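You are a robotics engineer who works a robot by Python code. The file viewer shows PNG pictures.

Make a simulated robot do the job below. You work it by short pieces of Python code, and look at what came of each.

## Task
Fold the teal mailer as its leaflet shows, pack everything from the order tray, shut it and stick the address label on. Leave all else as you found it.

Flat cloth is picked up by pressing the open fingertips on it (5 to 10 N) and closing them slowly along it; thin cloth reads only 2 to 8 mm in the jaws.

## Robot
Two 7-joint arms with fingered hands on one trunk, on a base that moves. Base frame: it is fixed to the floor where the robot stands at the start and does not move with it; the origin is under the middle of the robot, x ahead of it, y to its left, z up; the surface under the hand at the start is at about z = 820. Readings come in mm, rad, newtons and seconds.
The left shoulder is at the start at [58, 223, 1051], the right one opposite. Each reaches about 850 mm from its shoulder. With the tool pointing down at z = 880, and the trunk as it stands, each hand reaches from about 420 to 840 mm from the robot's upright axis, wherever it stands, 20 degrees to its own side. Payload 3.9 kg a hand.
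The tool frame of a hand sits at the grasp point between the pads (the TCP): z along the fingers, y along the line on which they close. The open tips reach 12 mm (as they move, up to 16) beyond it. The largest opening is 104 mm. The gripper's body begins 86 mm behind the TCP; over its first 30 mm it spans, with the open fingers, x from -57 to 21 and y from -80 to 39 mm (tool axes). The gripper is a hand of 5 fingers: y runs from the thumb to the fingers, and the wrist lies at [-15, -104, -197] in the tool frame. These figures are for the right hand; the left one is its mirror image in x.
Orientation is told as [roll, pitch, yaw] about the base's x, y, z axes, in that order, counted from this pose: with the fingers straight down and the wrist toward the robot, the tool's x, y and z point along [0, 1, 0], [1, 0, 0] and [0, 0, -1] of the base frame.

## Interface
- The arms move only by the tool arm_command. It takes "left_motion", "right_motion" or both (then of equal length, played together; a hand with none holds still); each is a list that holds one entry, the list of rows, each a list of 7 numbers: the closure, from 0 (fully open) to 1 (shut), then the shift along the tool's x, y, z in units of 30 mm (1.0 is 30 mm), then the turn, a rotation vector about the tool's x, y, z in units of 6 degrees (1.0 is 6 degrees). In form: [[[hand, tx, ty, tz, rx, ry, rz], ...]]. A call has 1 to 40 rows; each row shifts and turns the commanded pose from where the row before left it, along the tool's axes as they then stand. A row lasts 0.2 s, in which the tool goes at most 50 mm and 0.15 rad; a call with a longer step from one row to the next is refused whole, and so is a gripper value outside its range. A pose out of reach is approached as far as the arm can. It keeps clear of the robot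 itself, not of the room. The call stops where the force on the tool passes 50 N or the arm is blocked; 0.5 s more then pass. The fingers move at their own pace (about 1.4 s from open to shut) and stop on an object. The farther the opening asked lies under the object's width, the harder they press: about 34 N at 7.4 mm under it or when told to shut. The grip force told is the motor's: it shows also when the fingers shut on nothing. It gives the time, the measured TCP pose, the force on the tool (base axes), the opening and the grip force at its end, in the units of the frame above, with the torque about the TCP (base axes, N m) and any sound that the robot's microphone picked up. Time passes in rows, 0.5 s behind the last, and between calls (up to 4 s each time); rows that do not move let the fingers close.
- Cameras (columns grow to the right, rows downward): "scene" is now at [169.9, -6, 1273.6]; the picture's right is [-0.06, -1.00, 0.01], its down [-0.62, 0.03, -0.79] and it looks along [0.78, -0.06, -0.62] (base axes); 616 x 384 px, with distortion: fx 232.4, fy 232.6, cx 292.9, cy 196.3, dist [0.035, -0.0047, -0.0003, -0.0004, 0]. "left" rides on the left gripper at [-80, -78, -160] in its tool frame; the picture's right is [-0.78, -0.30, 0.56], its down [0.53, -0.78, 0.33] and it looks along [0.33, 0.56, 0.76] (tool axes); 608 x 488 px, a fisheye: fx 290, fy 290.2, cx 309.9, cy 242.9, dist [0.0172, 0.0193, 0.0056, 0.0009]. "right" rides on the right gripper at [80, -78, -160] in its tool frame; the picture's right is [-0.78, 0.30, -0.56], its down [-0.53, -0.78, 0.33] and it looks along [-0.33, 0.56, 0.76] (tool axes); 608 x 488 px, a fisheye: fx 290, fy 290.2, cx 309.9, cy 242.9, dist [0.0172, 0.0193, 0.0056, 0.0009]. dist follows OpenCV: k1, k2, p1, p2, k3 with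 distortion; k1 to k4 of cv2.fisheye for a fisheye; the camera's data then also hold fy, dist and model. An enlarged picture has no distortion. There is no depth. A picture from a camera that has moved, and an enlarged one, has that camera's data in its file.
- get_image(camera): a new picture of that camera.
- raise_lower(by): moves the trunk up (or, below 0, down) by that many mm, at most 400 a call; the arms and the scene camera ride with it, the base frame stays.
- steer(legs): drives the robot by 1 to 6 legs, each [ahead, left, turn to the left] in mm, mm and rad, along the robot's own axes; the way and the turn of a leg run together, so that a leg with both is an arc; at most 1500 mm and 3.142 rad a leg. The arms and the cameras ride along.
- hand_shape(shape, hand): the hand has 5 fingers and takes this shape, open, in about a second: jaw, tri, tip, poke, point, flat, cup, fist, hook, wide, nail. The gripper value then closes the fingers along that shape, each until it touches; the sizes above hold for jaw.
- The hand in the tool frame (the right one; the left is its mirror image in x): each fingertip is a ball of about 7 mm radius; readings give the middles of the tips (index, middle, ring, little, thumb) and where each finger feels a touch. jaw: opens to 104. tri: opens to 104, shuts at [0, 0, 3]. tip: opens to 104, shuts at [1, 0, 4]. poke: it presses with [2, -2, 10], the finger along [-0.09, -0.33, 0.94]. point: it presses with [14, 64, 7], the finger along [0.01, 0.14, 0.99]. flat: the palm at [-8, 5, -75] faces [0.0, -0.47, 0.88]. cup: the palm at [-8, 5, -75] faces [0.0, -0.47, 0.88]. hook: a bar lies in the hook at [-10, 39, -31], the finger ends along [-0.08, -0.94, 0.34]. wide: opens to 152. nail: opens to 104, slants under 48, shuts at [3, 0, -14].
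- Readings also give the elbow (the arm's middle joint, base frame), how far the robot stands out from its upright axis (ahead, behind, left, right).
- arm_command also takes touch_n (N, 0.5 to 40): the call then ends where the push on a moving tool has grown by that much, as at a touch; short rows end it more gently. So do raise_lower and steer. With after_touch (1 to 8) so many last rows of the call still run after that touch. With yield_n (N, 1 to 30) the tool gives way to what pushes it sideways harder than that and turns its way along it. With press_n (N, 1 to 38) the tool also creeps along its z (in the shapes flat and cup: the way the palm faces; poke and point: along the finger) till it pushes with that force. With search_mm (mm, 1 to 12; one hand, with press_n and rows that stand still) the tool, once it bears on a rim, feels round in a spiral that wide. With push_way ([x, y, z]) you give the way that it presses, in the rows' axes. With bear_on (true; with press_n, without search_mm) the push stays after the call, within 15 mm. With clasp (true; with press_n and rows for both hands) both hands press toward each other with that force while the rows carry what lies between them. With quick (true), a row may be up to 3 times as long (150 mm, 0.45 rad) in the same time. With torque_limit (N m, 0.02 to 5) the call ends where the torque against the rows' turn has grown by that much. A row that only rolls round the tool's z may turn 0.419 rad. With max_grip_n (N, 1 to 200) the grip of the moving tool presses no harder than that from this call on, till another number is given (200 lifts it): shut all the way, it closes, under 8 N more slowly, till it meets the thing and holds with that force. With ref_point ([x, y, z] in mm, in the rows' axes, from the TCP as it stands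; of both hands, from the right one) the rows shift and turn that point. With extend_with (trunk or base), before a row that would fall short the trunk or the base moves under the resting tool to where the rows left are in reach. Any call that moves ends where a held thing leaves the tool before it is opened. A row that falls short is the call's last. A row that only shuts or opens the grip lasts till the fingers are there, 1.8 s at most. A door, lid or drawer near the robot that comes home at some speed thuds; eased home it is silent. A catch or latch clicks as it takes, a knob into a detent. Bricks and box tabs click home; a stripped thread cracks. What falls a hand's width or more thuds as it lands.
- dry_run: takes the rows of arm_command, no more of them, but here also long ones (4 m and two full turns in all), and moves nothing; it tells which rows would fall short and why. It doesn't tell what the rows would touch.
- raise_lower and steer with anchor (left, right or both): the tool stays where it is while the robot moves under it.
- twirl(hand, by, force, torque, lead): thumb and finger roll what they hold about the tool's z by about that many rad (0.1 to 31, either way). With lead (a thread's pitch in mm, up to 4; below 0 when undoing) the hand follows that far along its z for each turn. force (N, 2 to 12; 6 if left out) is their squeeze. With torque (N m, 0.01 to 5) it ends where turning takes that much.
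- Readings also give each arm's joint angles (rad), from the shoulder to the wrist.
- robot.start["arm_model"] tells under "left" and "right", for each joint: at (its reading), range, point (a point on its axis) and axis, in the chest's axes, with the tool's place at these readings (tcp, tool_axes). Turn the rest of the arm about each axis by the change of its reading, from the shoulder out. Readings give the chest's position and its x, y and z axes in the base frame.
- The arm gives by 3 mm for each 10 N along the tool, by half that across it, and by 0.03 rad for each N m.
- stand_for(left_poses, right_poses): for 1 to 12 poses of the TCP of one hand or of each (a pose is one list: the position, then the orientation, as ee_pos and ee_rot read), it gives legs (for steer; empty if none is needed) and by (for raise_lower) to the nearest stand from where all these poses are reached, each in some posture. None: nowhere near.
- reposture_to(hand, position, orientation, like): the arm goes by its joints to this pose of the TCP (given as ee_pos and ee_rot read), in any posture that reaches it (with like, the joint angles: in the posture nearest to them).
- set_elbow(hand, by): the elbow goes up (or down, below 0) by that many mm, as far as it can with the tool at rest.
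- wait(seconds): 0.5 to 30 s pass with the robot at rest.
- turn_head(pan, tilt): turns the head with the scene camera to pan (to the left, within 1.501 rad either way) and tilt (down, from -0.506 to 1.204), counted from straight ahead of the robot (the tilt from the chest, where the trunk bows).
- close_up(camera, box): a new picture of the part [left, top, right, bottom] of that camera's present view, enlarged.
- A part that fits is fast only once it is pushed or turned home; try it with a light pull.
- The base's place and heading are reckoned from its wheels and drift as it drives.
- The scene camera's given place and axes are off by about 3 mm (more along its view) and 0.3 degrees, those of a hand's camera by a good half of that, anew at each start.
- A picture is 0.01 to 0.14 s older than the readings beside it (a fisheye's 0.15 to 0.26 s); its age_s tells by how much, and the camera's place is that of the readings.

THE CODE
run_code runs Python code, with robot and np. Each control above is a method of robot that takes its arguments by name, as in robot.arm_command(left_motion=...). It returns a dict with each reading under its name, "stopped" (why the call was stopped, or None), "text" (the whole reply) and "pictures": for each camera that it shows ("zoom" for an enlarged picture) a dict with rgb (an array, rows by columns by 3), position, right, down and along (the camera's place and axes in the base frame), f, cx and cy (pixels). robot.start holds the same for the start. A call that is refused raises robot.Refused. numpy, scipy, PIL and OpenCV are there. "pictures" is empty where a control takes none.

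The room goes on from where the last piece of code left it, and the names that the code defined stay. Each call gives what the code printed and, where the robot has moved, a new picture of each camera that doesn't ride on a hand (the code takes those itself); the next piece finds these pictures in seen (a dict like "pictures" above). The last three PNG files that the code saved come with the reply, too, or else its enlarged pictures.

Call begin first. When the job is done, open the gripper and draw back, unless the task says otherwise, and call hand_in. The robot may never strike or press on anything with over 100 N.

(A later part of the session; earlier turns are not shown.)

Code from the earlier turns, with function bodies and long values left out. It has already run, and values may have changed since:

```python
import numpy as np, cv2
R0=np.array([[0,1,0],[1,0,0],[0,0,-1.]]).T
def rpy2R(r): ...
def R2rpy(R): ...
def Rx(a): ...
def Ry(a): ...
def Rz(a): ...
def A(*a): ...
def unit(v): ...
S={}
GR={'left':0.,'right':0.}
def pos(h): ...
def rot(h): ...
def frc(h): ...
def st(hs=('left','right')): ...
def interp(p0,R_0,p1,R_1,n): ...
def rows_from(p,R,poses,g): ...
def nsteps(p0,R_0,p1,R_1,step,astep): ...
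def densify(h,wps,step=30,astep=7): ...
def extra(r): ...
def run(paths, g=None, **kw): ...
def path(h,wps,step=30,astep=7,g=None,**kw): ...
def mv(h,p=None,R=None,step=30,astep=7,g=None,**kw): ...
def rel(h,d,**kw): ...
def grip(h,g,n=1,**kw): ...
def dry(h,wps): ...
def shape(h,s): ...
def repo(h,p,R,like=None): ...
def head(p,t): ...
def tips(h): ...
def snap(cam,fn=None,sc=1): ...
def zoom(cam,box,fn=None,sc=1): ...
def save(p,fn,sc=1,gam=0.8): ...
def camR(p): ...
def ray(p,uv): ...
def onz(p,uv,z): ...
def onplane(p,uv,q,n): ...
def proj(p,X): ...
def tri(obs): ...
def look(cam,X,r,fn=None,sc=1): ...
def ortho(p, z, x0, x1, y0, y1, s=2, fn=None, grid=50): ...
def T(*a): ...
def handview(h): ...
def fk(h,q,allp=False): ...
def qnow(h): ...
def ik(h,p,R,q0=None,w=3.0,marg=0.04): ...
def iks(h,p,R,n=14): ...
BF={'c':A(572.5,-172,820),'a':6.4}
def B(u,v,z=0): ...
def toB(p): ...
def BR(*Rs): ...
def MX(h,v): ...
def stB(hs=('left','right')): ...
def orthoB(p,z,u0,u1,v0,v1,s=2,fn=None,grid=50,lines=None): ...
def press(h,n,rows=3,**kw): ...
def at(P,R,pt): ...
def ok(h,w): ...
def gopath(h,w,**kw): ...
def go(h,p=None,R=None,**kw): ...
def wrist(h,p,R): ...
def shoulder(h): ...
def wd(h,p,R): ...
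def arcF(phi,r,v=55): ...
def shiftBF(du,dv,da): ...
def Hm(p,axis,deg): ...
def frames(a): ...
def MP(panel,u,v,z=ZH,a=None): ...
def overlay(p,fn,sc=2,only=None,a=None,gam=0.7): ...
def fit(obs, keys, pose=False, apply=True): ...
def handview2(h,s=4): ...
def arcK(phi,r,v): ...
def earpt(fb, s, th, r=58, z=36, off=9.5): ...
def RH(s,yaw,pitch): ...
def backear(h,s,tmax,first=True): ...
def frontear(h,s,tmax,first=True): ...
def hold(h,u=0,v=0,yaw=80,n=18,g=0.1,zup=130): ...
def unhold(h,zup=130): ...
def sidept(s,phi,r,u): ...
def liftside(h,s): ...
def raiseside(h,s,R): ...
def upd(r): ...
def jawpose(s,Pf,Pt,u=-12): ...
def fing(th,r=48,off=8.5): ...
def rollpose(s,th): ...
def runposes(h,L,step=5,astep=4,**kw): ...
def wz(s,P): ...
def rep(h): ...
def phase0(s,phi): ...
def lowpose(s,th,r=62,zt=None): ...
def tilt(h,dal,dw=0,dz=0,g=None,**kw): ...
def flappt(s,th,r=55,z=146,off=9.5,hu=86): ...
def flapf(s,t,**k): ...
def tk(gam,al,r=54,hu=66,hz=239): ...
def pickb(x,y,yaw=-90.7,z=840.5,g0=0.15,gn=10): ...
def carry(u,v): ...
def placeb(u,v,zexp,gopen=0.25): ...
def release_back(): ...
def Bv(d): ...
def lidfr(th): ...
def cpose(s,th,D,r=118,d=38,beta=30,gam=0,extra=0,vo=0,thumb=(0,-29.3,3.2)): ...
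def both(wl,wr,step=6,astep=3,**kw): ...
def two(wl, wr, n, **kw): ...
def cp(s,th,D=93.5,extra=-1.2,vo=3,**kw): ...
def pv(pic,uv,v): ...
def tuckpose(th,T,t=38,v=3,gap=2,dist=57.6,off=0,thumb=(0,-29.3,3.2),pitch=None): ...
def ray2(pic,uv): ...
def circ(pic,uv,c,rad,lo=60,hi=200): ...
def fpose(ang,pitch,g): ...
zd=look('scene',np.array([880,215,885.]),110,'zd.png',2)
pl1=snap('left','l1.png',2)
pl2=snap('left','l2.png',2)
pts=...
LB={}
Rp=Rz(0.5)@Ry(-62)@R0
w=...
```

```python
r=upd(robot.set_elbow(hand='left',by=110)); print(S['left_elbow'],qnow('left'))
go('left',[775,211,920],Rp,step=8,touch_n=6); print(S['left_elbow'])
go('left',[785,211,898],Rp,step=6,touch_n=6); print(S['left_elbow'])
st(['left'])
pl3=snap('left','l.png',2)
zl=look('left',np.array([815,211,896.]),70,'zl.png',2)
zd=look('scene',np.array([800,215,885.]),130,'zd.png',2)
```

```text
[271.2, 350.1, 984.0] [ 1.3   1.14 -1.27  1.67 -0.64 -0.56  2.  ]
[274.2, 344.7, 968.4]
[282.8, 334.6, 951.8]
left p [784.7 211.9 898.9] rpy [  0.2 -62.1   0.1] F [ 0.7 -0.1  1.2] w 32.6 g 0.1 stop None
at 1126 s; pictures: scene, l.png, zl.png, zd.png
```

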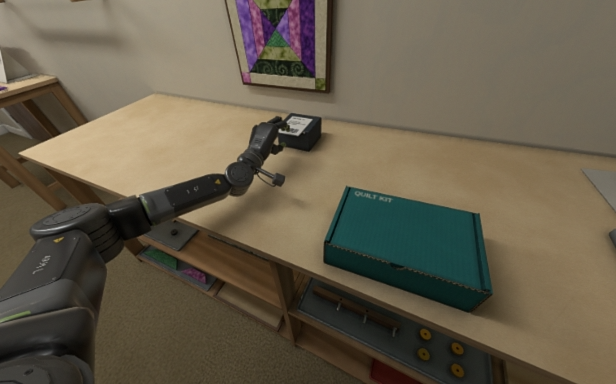

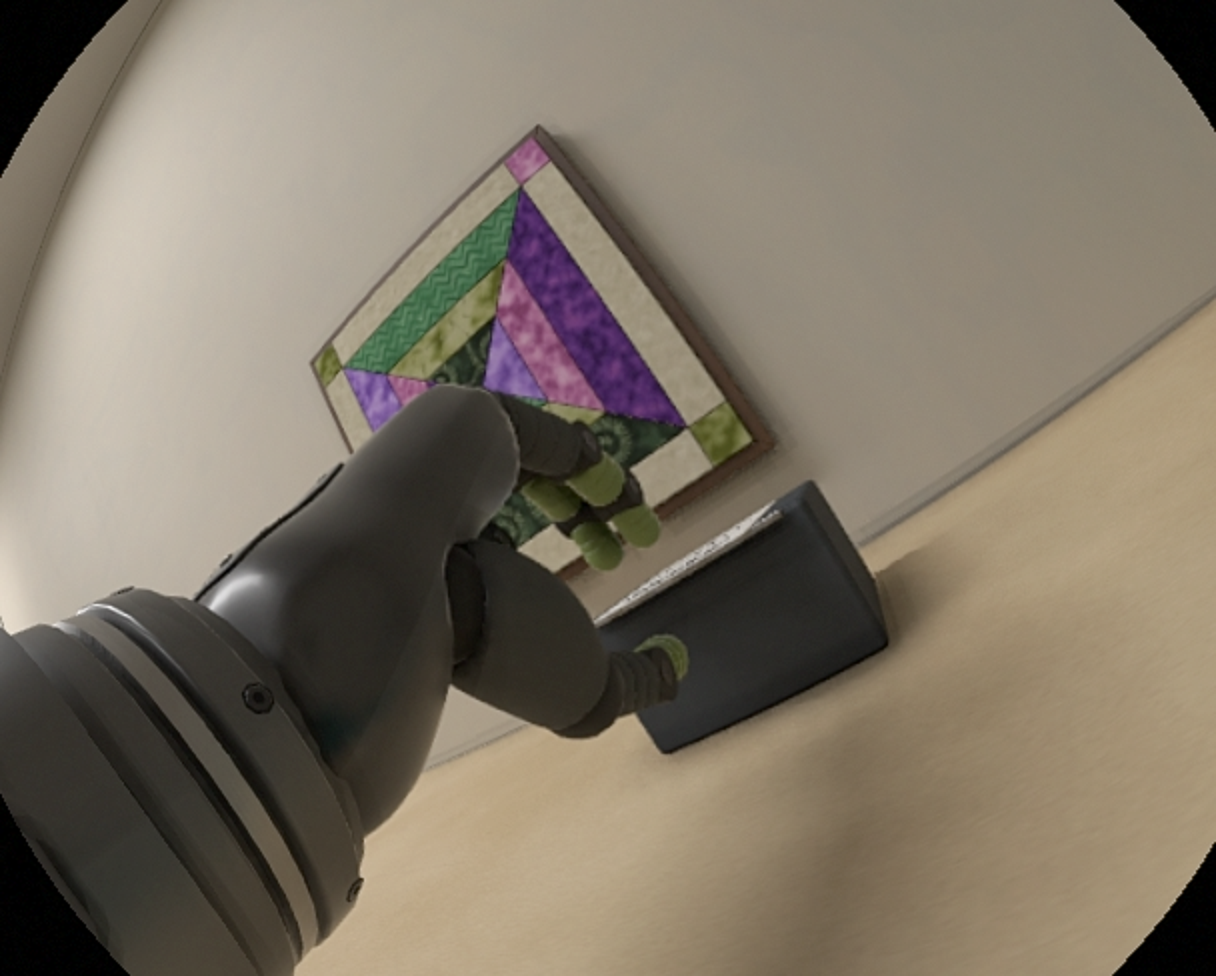

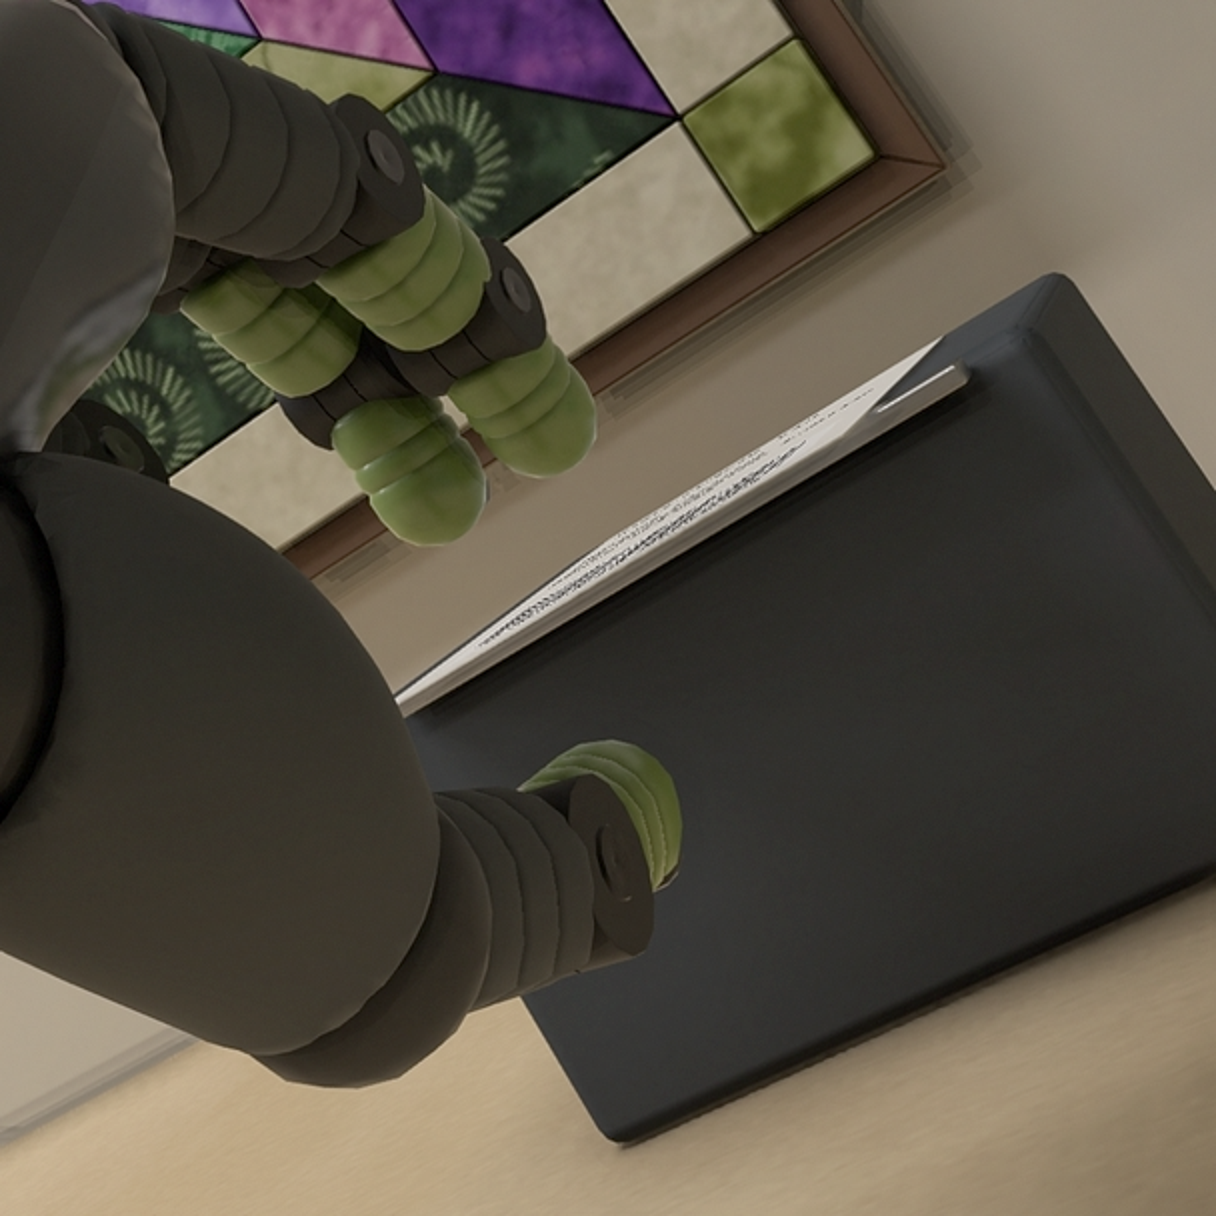

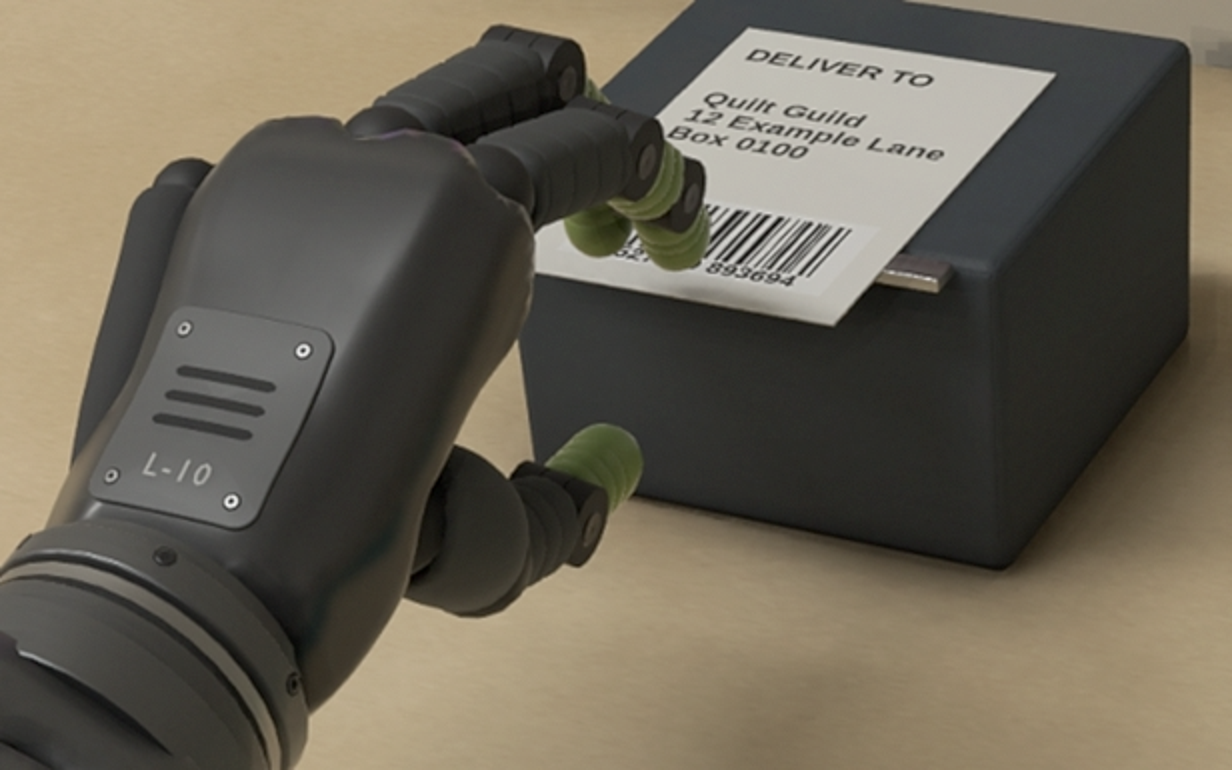

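```python
X=T(pl2,(944,445),2,zl,(845,437),2)
X2=T(pl2,(827,302),2,zl,(943,338),2)
print(onplane(zl,np.array((600,580))/2,np.array([812,0,0.]),np.array([1,0,0.])).round(1))
zlab=float(X[2]); 
P,_=at([825.5,211.3,zlab],Rp,(0,0,3.4))
r=go('left',P,Rp,step=4,touch_n=3)
st(['left']); print(tips('left')[[0,1,4]].round(1))
zl=look('left',np.array([822,211,896.]),60,'zl.png',2)
zd=look('scene',np.array([830,215,890.]),100,'zd.png',2)
```

```text
[812.5 174.  892.9] [0.5, 0.5]
[921.7 173.5 893. ] [0.8, 0.8]
[812.  209.3 893.4]
left p [822.7 210.4 893.8] rpy [  0.1 -61.9   0.6] F [0.  0.4 0. ] w 32.6 g 0.1 stop None
[[837.3 201.6 912.3]
 [836.6 218.8 912.5]
 [814.3 210.8 871.9]]
at 1128 s; pictures: scene, zl.png, zd.png
```

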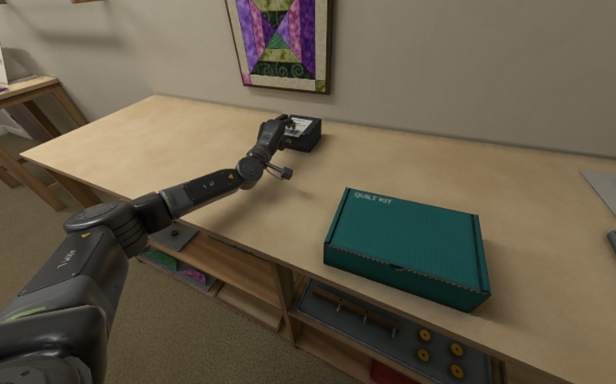

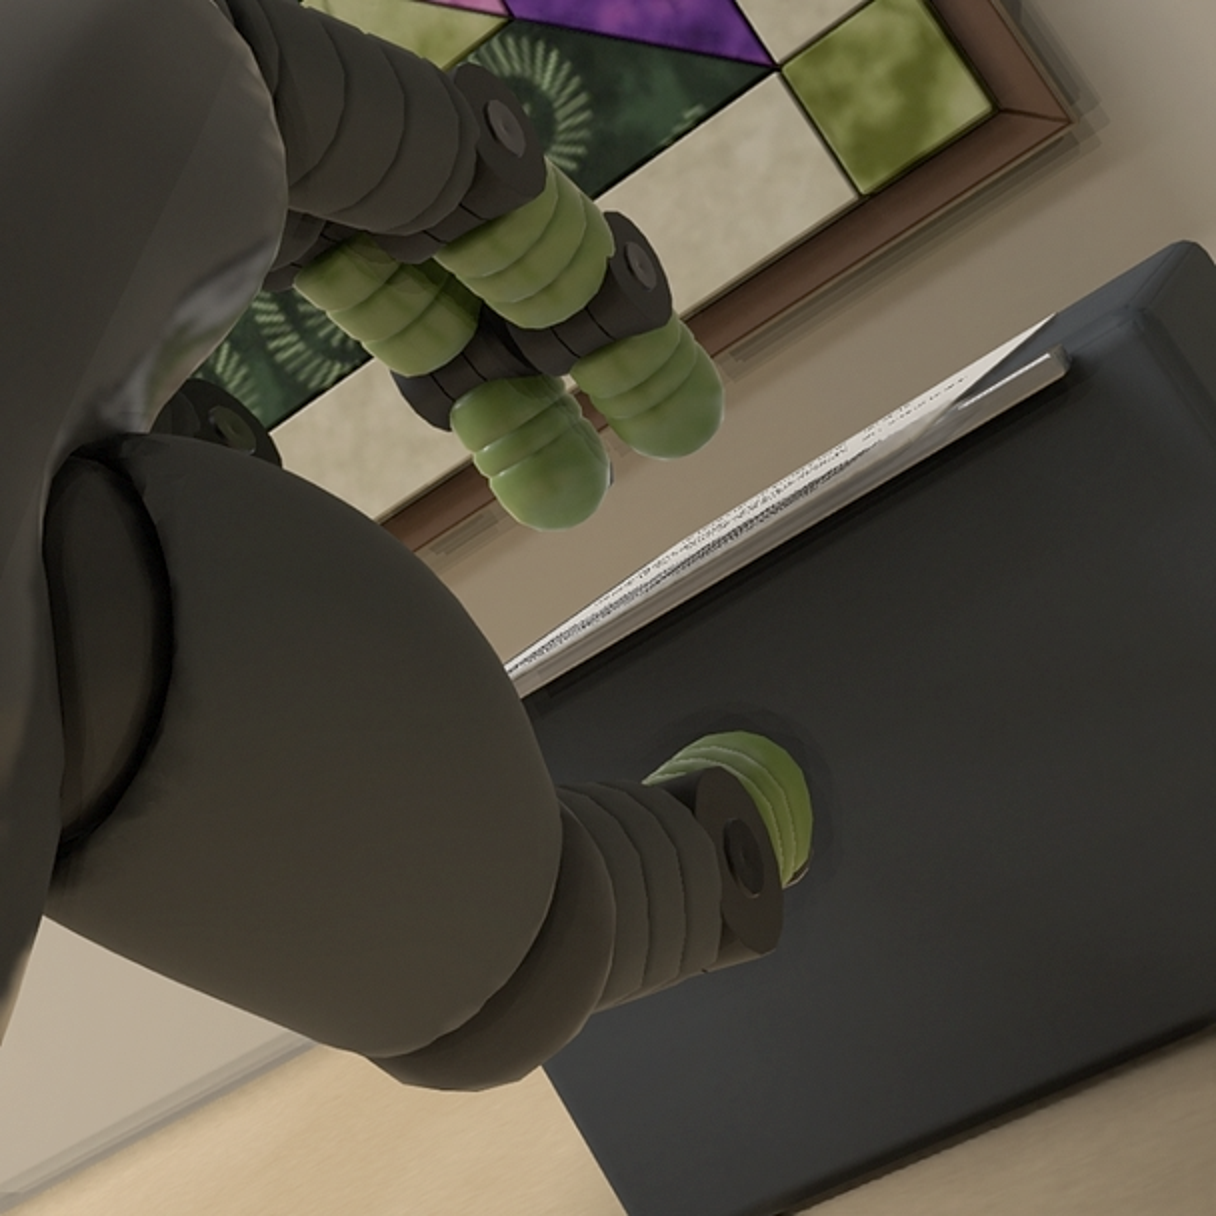

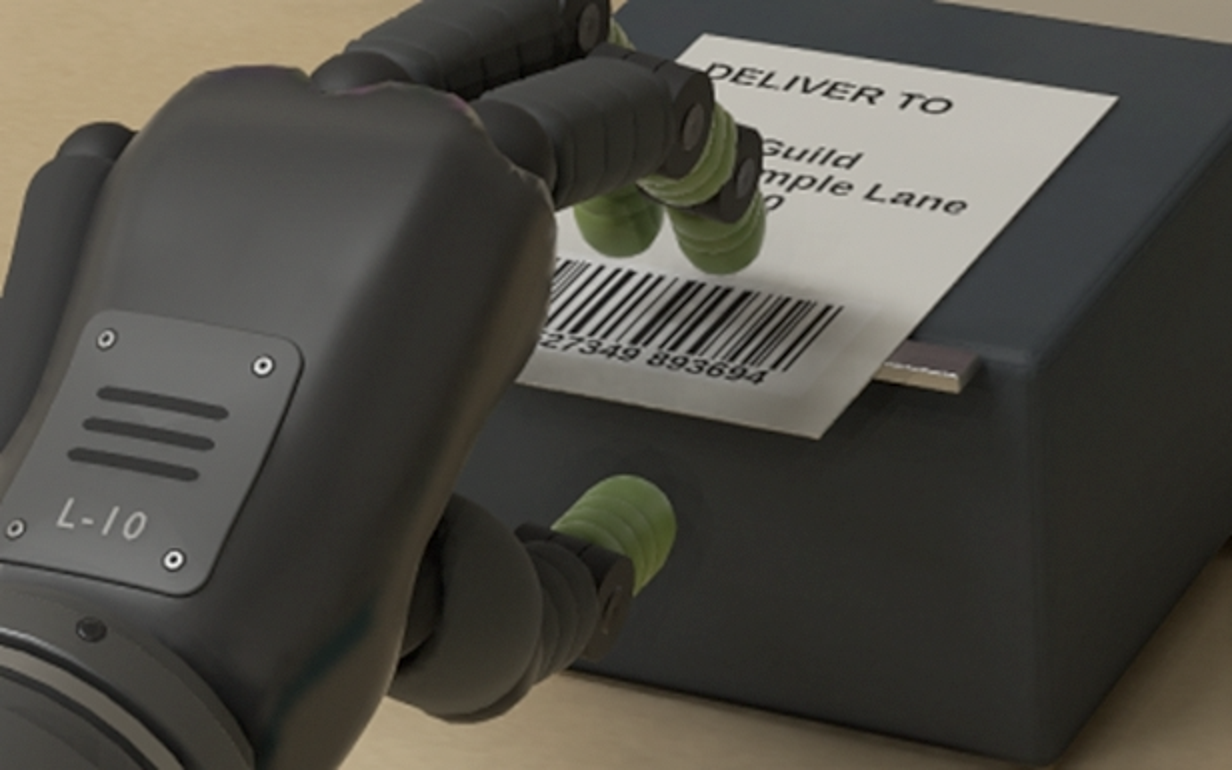

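```python
go('left',pos('left')+np.array([1.5,0.8,2.0]),Rp,step=2)
st(['left'])
rows=[[g,0,0,0,0,0,0] for g in (0.75,0.8,0.85,0.9,0.95,1,1,1)]
r=upd(robot.arm_command(left_motion=[rows],max_grip_n=10)); GR['left']=1.0; extra(r)
st(['left']); print(S['left_fingertips'],S.get('left_touch'))
zl=look('left',np.array([830,211,896.]),70,'zl.png',2)
zd=look('scene',np.array([850,215,890.]),110,'zd.png',2)
```

```text
left p [824.5 210.2 895.8] rpy [  0.1 -61.9   0.6] F [-0.7  0.   0.3] w 32.6 g 0.1 stop None
left p [824.9 210.5 896.3] rpy [ -0.7 -62.2   1.6] F [-0.3  0.8 -0.1] w 2.7 g 10.0 stop None
[[-8.2, 8.4, 2.6], [9.4, 9.2, 4.2], [25.2, -7.2, -62.9], [36.7, -7.8, -68.4], [-0.7, -5.9, 2.6]] [[-7.7, 3.2, 5.8], [5.9, 5.6, 10.1], None, None, [0.2, -4.1, -7.7]]
at 1133 s; pictures: scene, zl.png, zd.png
```

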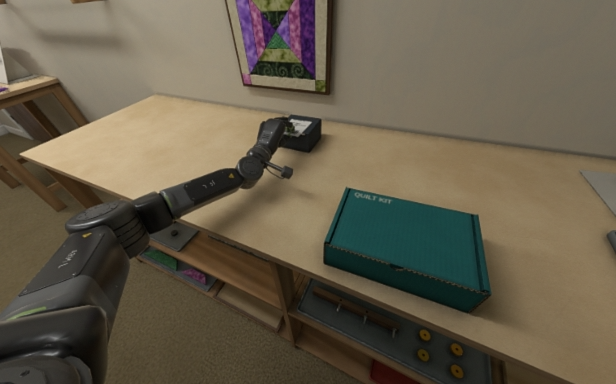

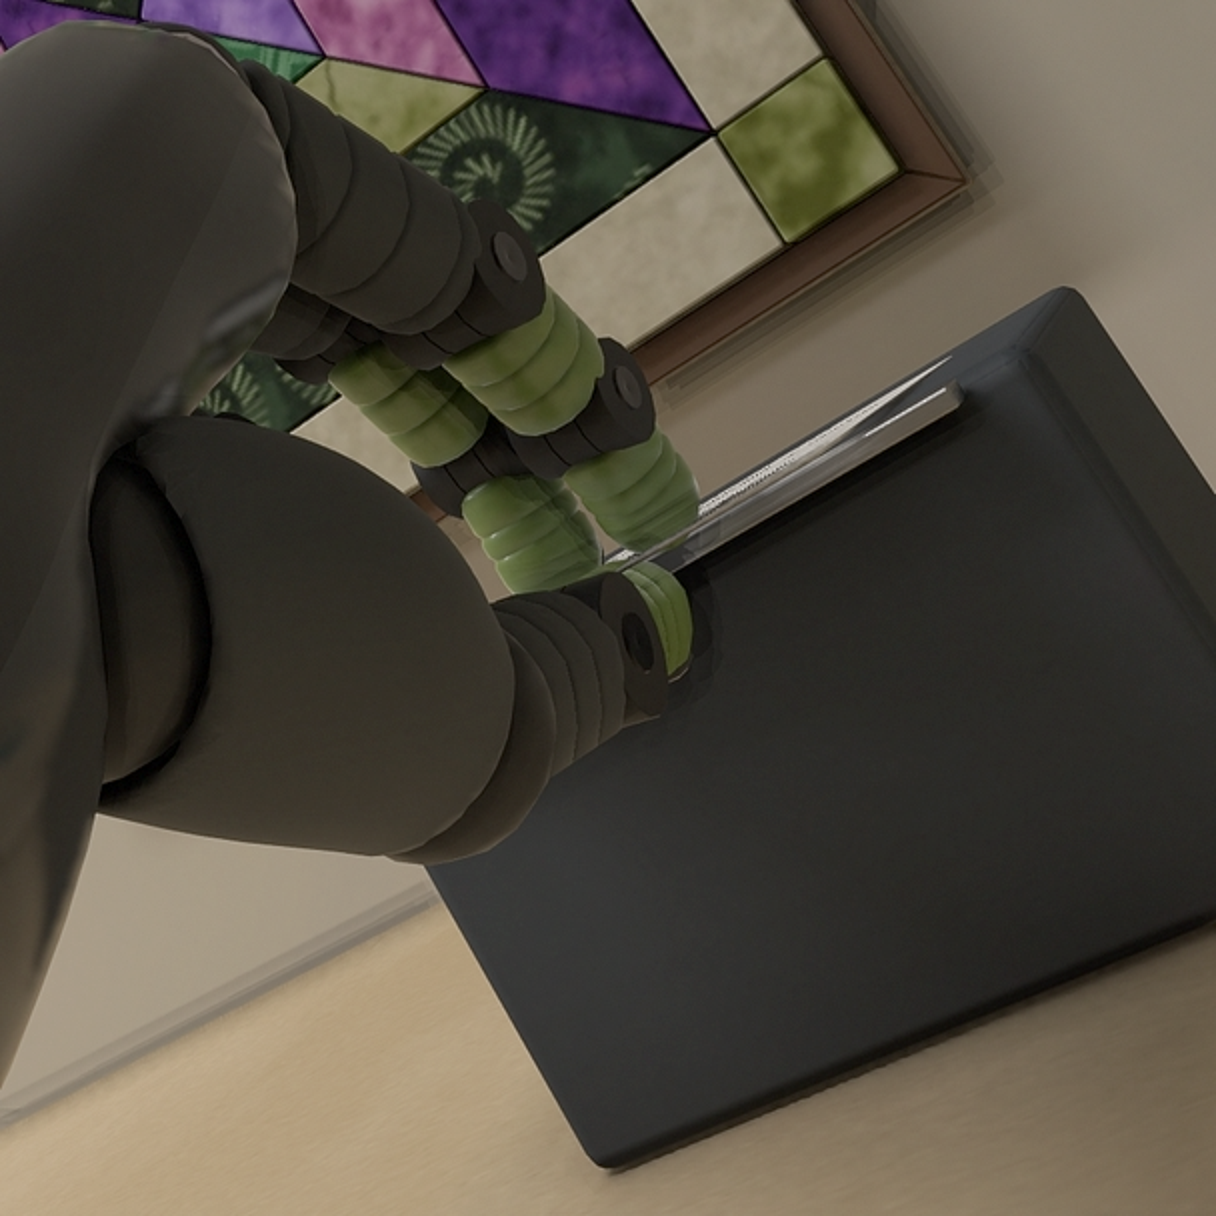

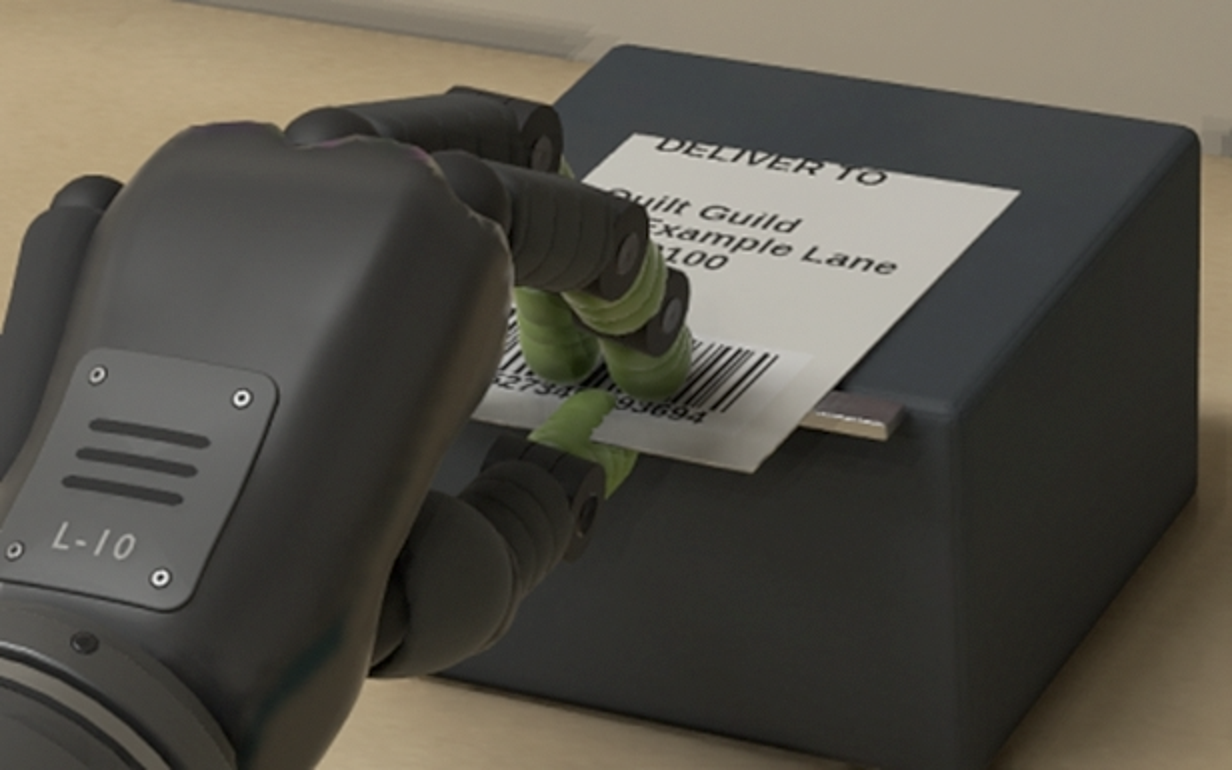

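```python
p0=pos('left').copy()
r=go('left',p0+np.array([-3,0,14]),Rp,step=2,touch_n=6)
st(['left']); print(S['left_fingertips'],S.get('left_touch'))
zl=look('left',np.array([840,211,900.]),80,'zl.png',2)
zd=look('scene',np.array([850,215,890.]),110,'zd.png',2)
```

```text
left p [820.8 210.6 910.8] rpy [  0.2 -62.    0.3] F [ 0.5 -0.3  0.5] w 2.2 g 10.1 stop None
[[-8.2, 8.4, 2.6], [8.2, 7.1, 3.0], [24.7, -4.2, -65.2], [37.2, -4.8, -70.9], [0.0, -5.2, 1.9]] [[-7.9, 2.9, 5.6], [9.3, 1.9, 6.2], None, None, [-0.3, 0.4, 0.1]]
at 1135 s; pictures: scene, zl.png, zd.png
```

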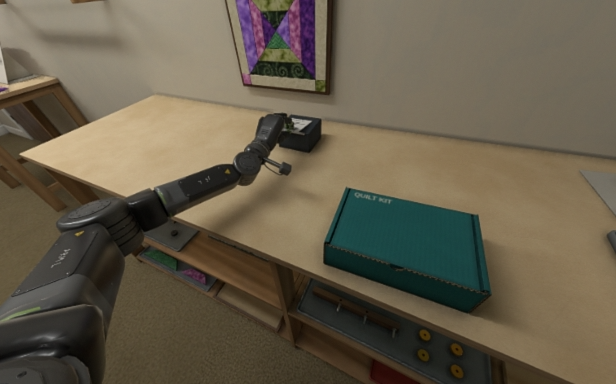

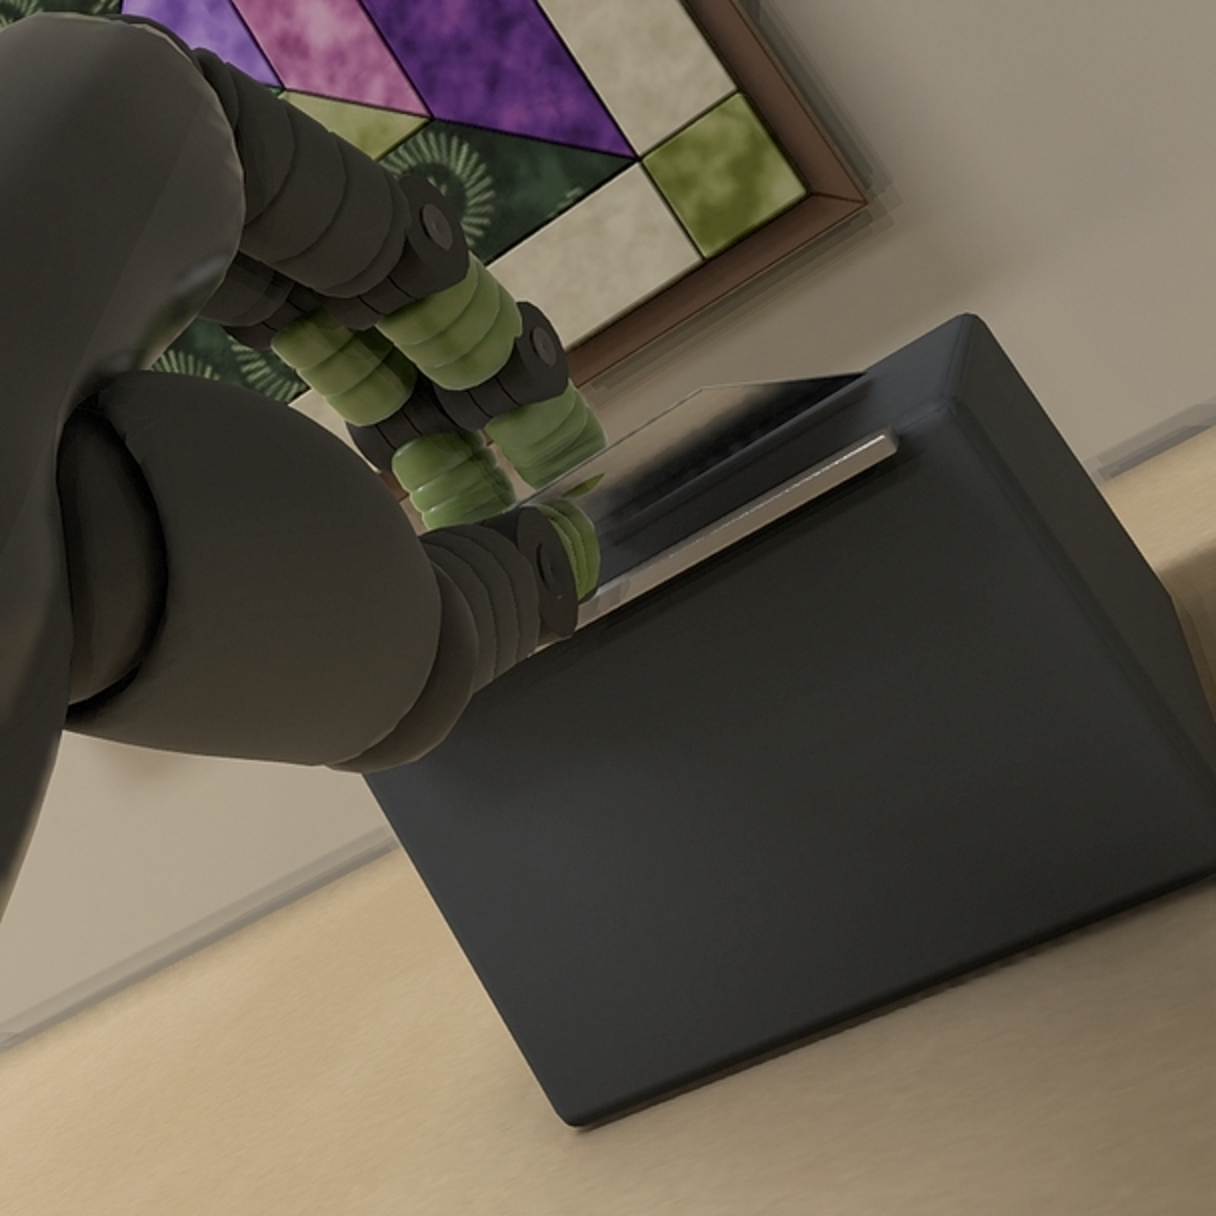

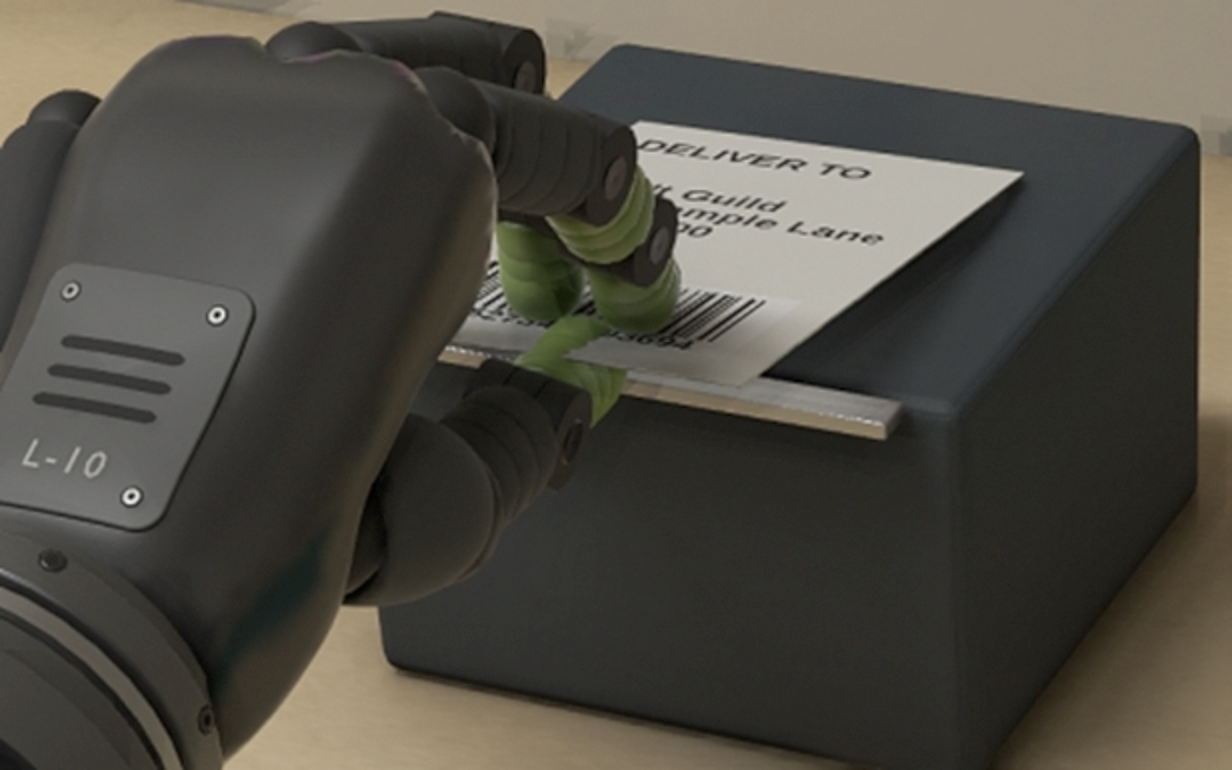

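```python
r=go('left',p0+np.array([-6,0,45]),Rp,step=3,touch_n=6)
r=go('left',p0+np.array([-25,0,85]),Rp,step=5,touch_n=6)
st(['left']); print(S['left_fingertips'],S.get('left_touch'))
zl=look('left',pos('left')+np.array([30,0,-15.]),90,'zl.png',2)
zd=look('scene',pos('left')+np.array([40,0,-30.]),130,'zd.png',2)
```

```text
left p [800.  213.2 981.3] rpy [  0.2 -62.    0.4] F [ 0.2  0.5 -0.3] w 1.9 g 10.2 stop None
[[-8.2, 8.4, 2.6], [9.4, 6.0, 3.0], [24.7, -4.2, -65.2], [37.2, -4.8, -70.9], [-0.2, -3.6, 1.5]] [[-8.0, 2.9, 3.4], [9.3, 1.2, 3.1], None, None, [1.4, 2.1, 1.9]]
at 1140 s; pictures: scene, zl.png, zd.png
```

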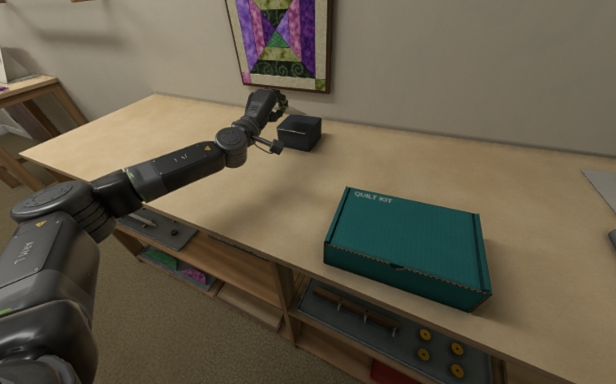

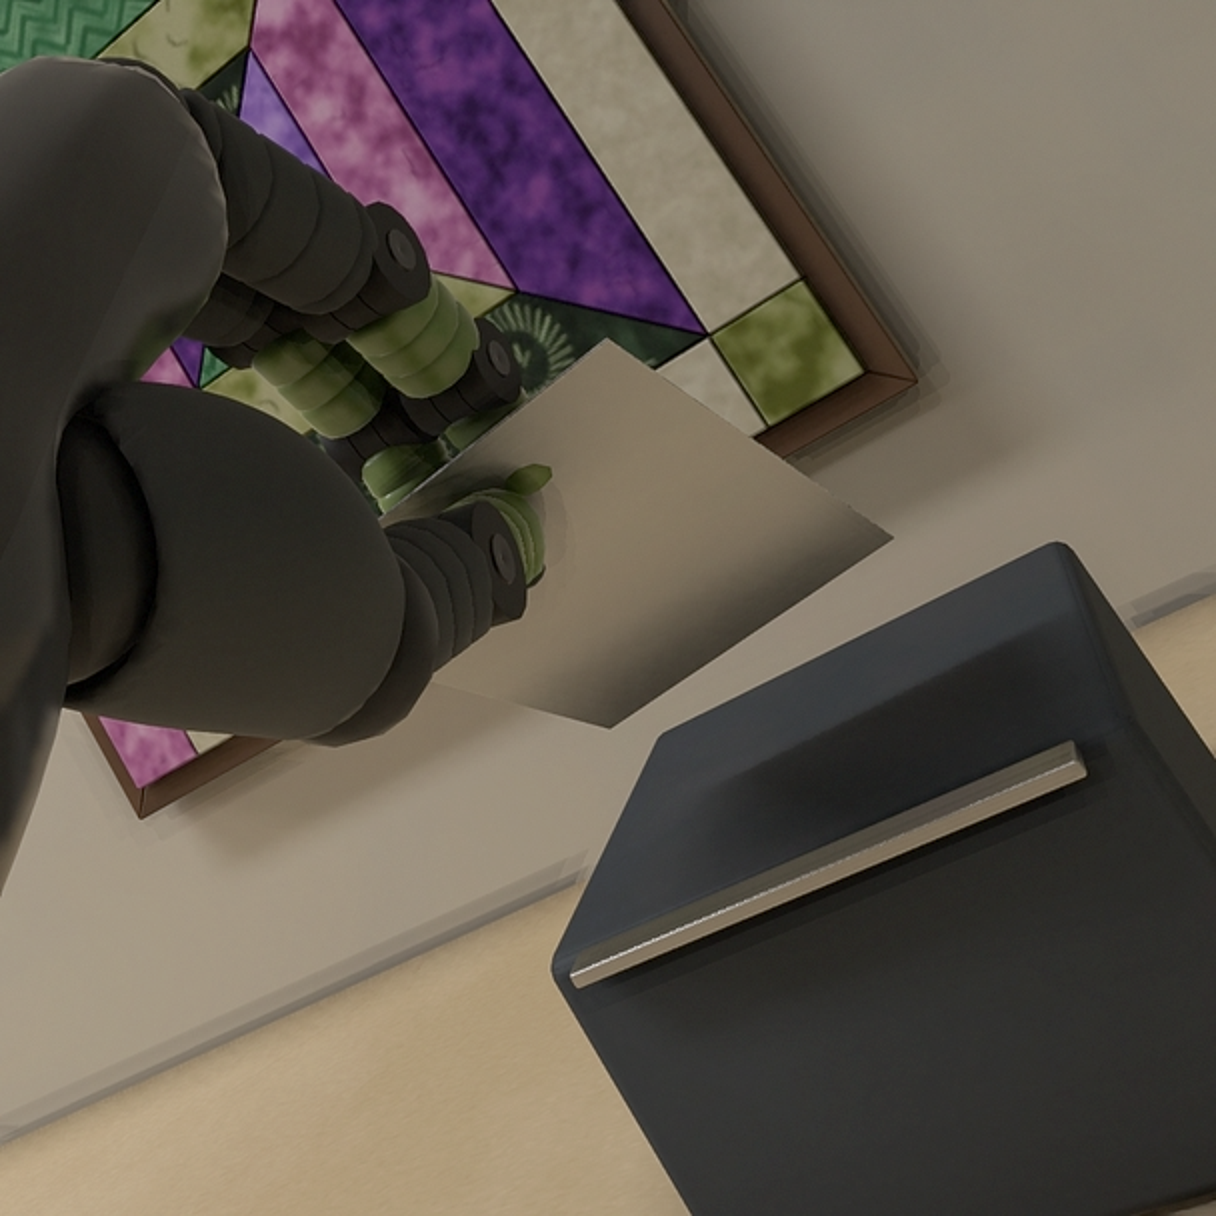

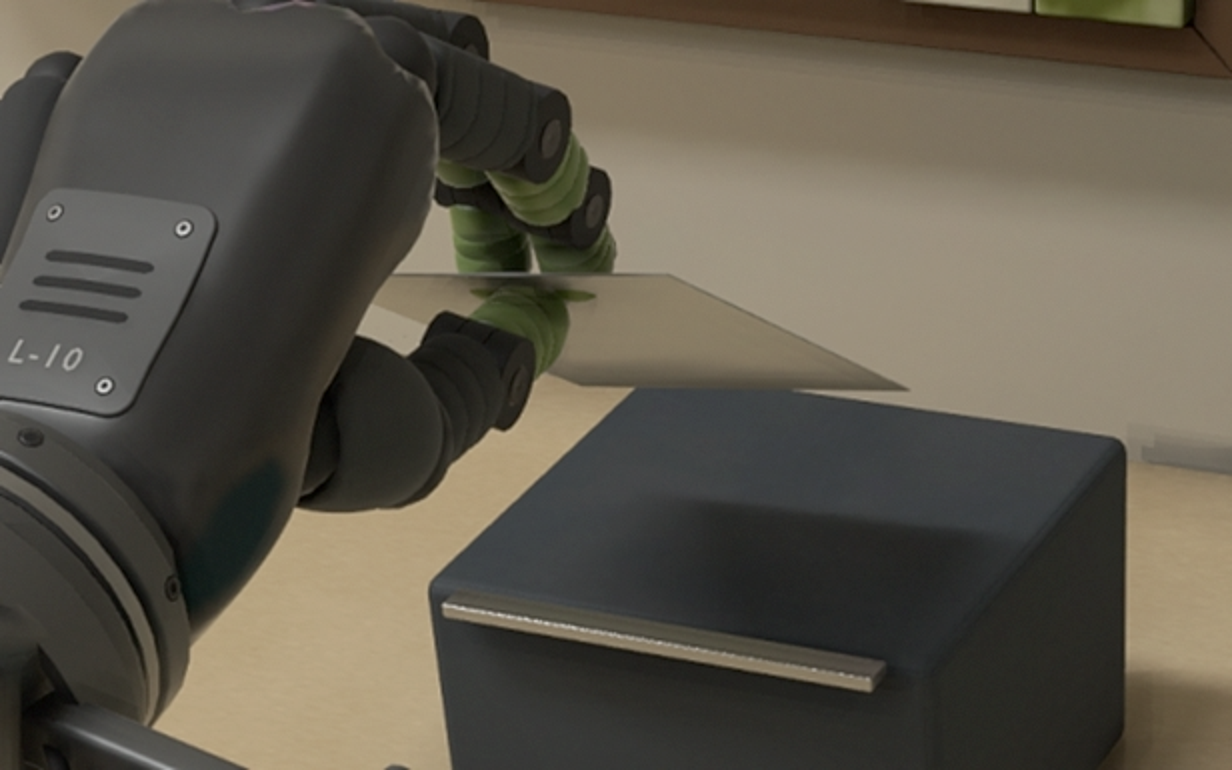

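```python
from scipy.optimize import least_squares
from scipy.spatial.transform import Rotation as Rot
LW,LL=75.0,111.0
LC={'NL':(-LL/2,LW/2),'NR':(-LL/2,-LW/2),'FL':(LL/2,LW/2),'FR':(LL/2,-LW/2)}
def fitlabel(obs,c0,rv0,extra_res=None):
    def res(x):
        Rm=Rot.from_rotvec(x[3:6]).as_matrix(); o=[]
        for pic,k,uv,wt in obs:
            X=x[:3]+Rm@np.array([*LC[k],0.]); q=np.array(proj(pic,X)).ravel()[:2]
            dist=np.linalg.norm(X-np.array(pic['position']))
            o+=list((q-np.array(uv)/2)*dist/pic['f']*wt)
        if extra_res: o+=extra_res(x[:3],Rm)
        return o
    s=least_squares(res,np.r_[c0,rv0]); print('res mm',np.round(s.fun,1))
    return s.x[:3],Rot.from_rotvec(s.x[3:6]).as_matrix()
def pinchres(c,Rm):
    q=pos('left')+rot('left')@np.array([0,1.9,2.5]); return [1.0*(q-c)@Rm[:,2]]
c,Rm=fitlabel([(zl,'NR',(606,338),1),(zl,'FR',(893,538),1),(zl,'FL',(611,728),1),(zd,'NR',(670,274),.2),(zd,'FR',(909,390),.2),(zd,'FL',(582,385),.2)],pos('left')+[35,0,-20],[0,0.5,0],pinchres)
print(c.round(1),Rot.from_matrix(Rm).as_euler('xyz',degrees=True).round(1))
Lc=rot('left').T@(c-pos('left')); LR=rot('left').T@Rm
print(Lc.round(1)); print(LR.round(3)); print('pinch in label',(Rm.T@(pos('left')+rot('left')@np.array([0,1.9,2.5])-c)).round(1))
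```

```text
res mm [ 0.2  0.  -0.3 -0.3  0.2 -0.3 -0.5  0.9 -0.7  1.3 -0.5  1.4 -0.3]
[841.7 214.8 955.2] [-7.4 34.6 -2.1]
[ 1.1 -3.4 49. ]
[[-0.04  0.99  0.1 ]
 [-0.12 -0.11  0.99]
 [ 0.99  0.03  0.12]]
pinch in label [-46.8  -2.9  -0.3]
at 1140 s; pictures: none, as the robot has not moved
```

```python
upd(robot.wait(seconds=4))
st(['left']); print(S['left_fingertips'],S.get('left_touch'))
zl2=look('left',pos('left')+np.array([30,0,-15.]),90,'zl.png',2)
for k in ('NR','FR','FL'):
    X=pos('left')+rot('left')@(Lc+LR@np.array([*LC[k],0.])); print(k,(np.array(proj(zl2,X)).ravel()[:2]*2).round())
```

```text
left p [800.4 213.  980.9] rpy [  0.2 -62.    0.3] F [-0.7  0.7  0. ] w 2.9 g 10.4 stop None
[[-8.2, 8.4, 2.6], [9.4, 6.0, 3.0], [24.7, -4.2, -65.2], [37.2, -4.8, -70.9], [-0.1, -3.6, 1.1]] [[-8.2, 3.2, 2.8], [8.3, 1.4, 2.6], None, None, [1.4, 1.0, 2.4]]
NR [607. 338.]
FR [892. 537.]
FL [613. 727.]
at 1144 s; pictures: scene, zl.png
```

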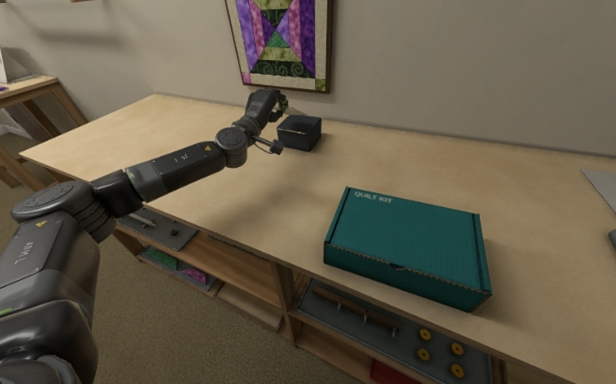

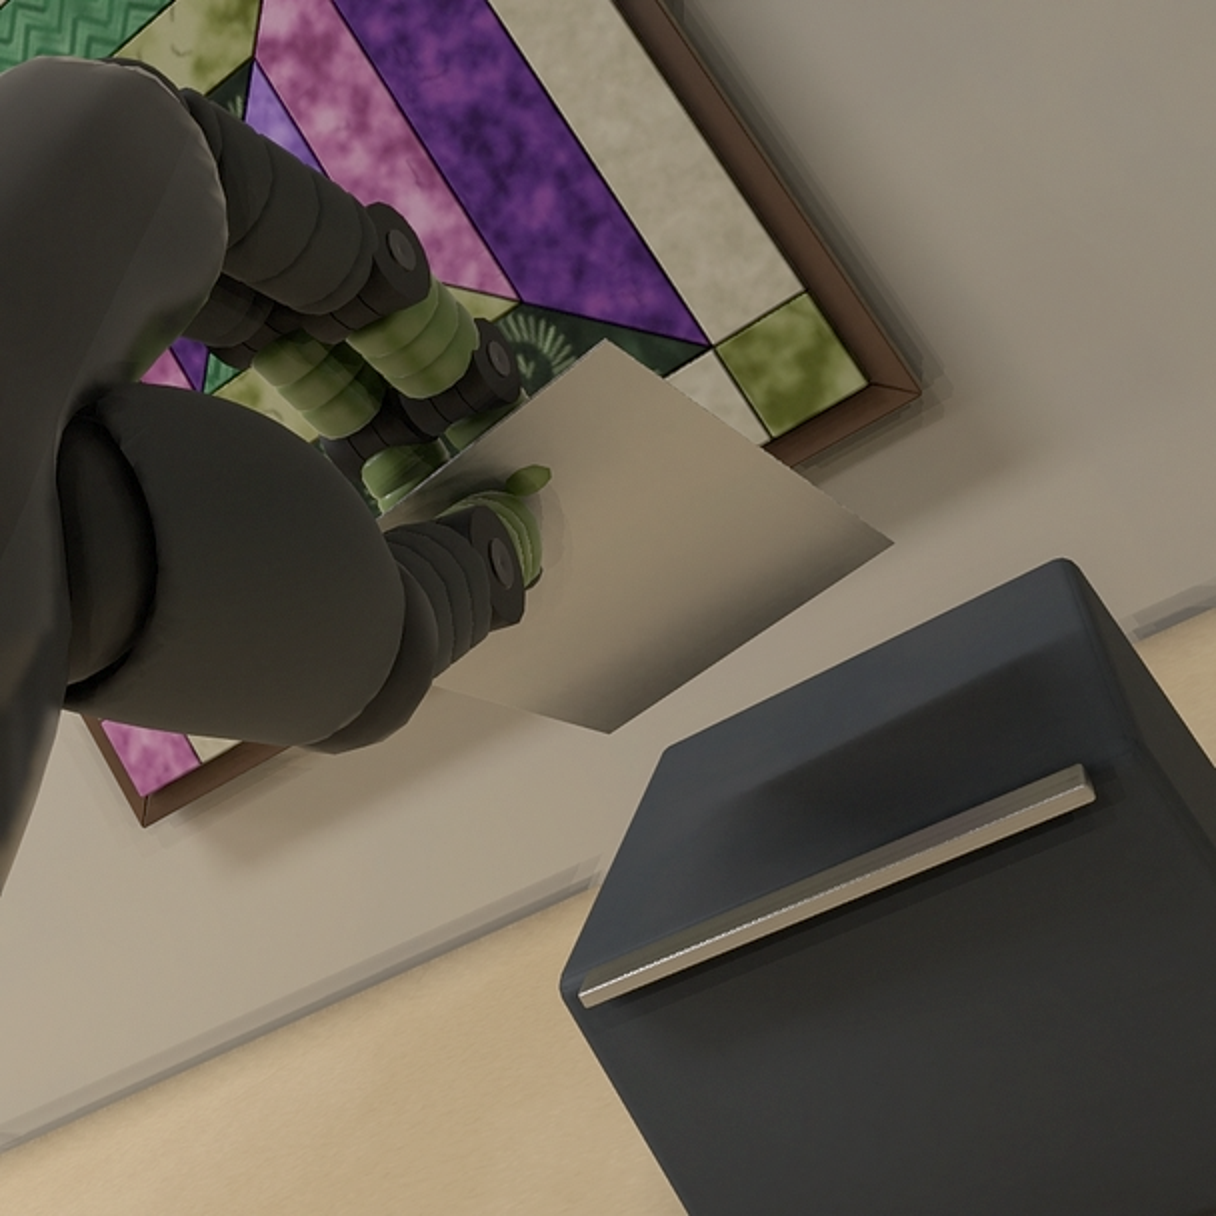

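```python
head(-0.6,0.5)
zq=look('scene',np.array([850,-850,880.]),110,'zq.png',2)
head(0,0.72)
zs=zoom('scene',[210,135,390,250],'zs.png',2)
orthoB(zs,76.5,-110,110,-150,150,s=4,fn='o.png',grid=50) if False else None
print(BF)
```

```text
{'c': array([ 566.  , -163.93,  820.  ]), 'a': np.float64(2.552643448528852)}
at 1147 s; pictures: scene, zq.png, zs.png
```

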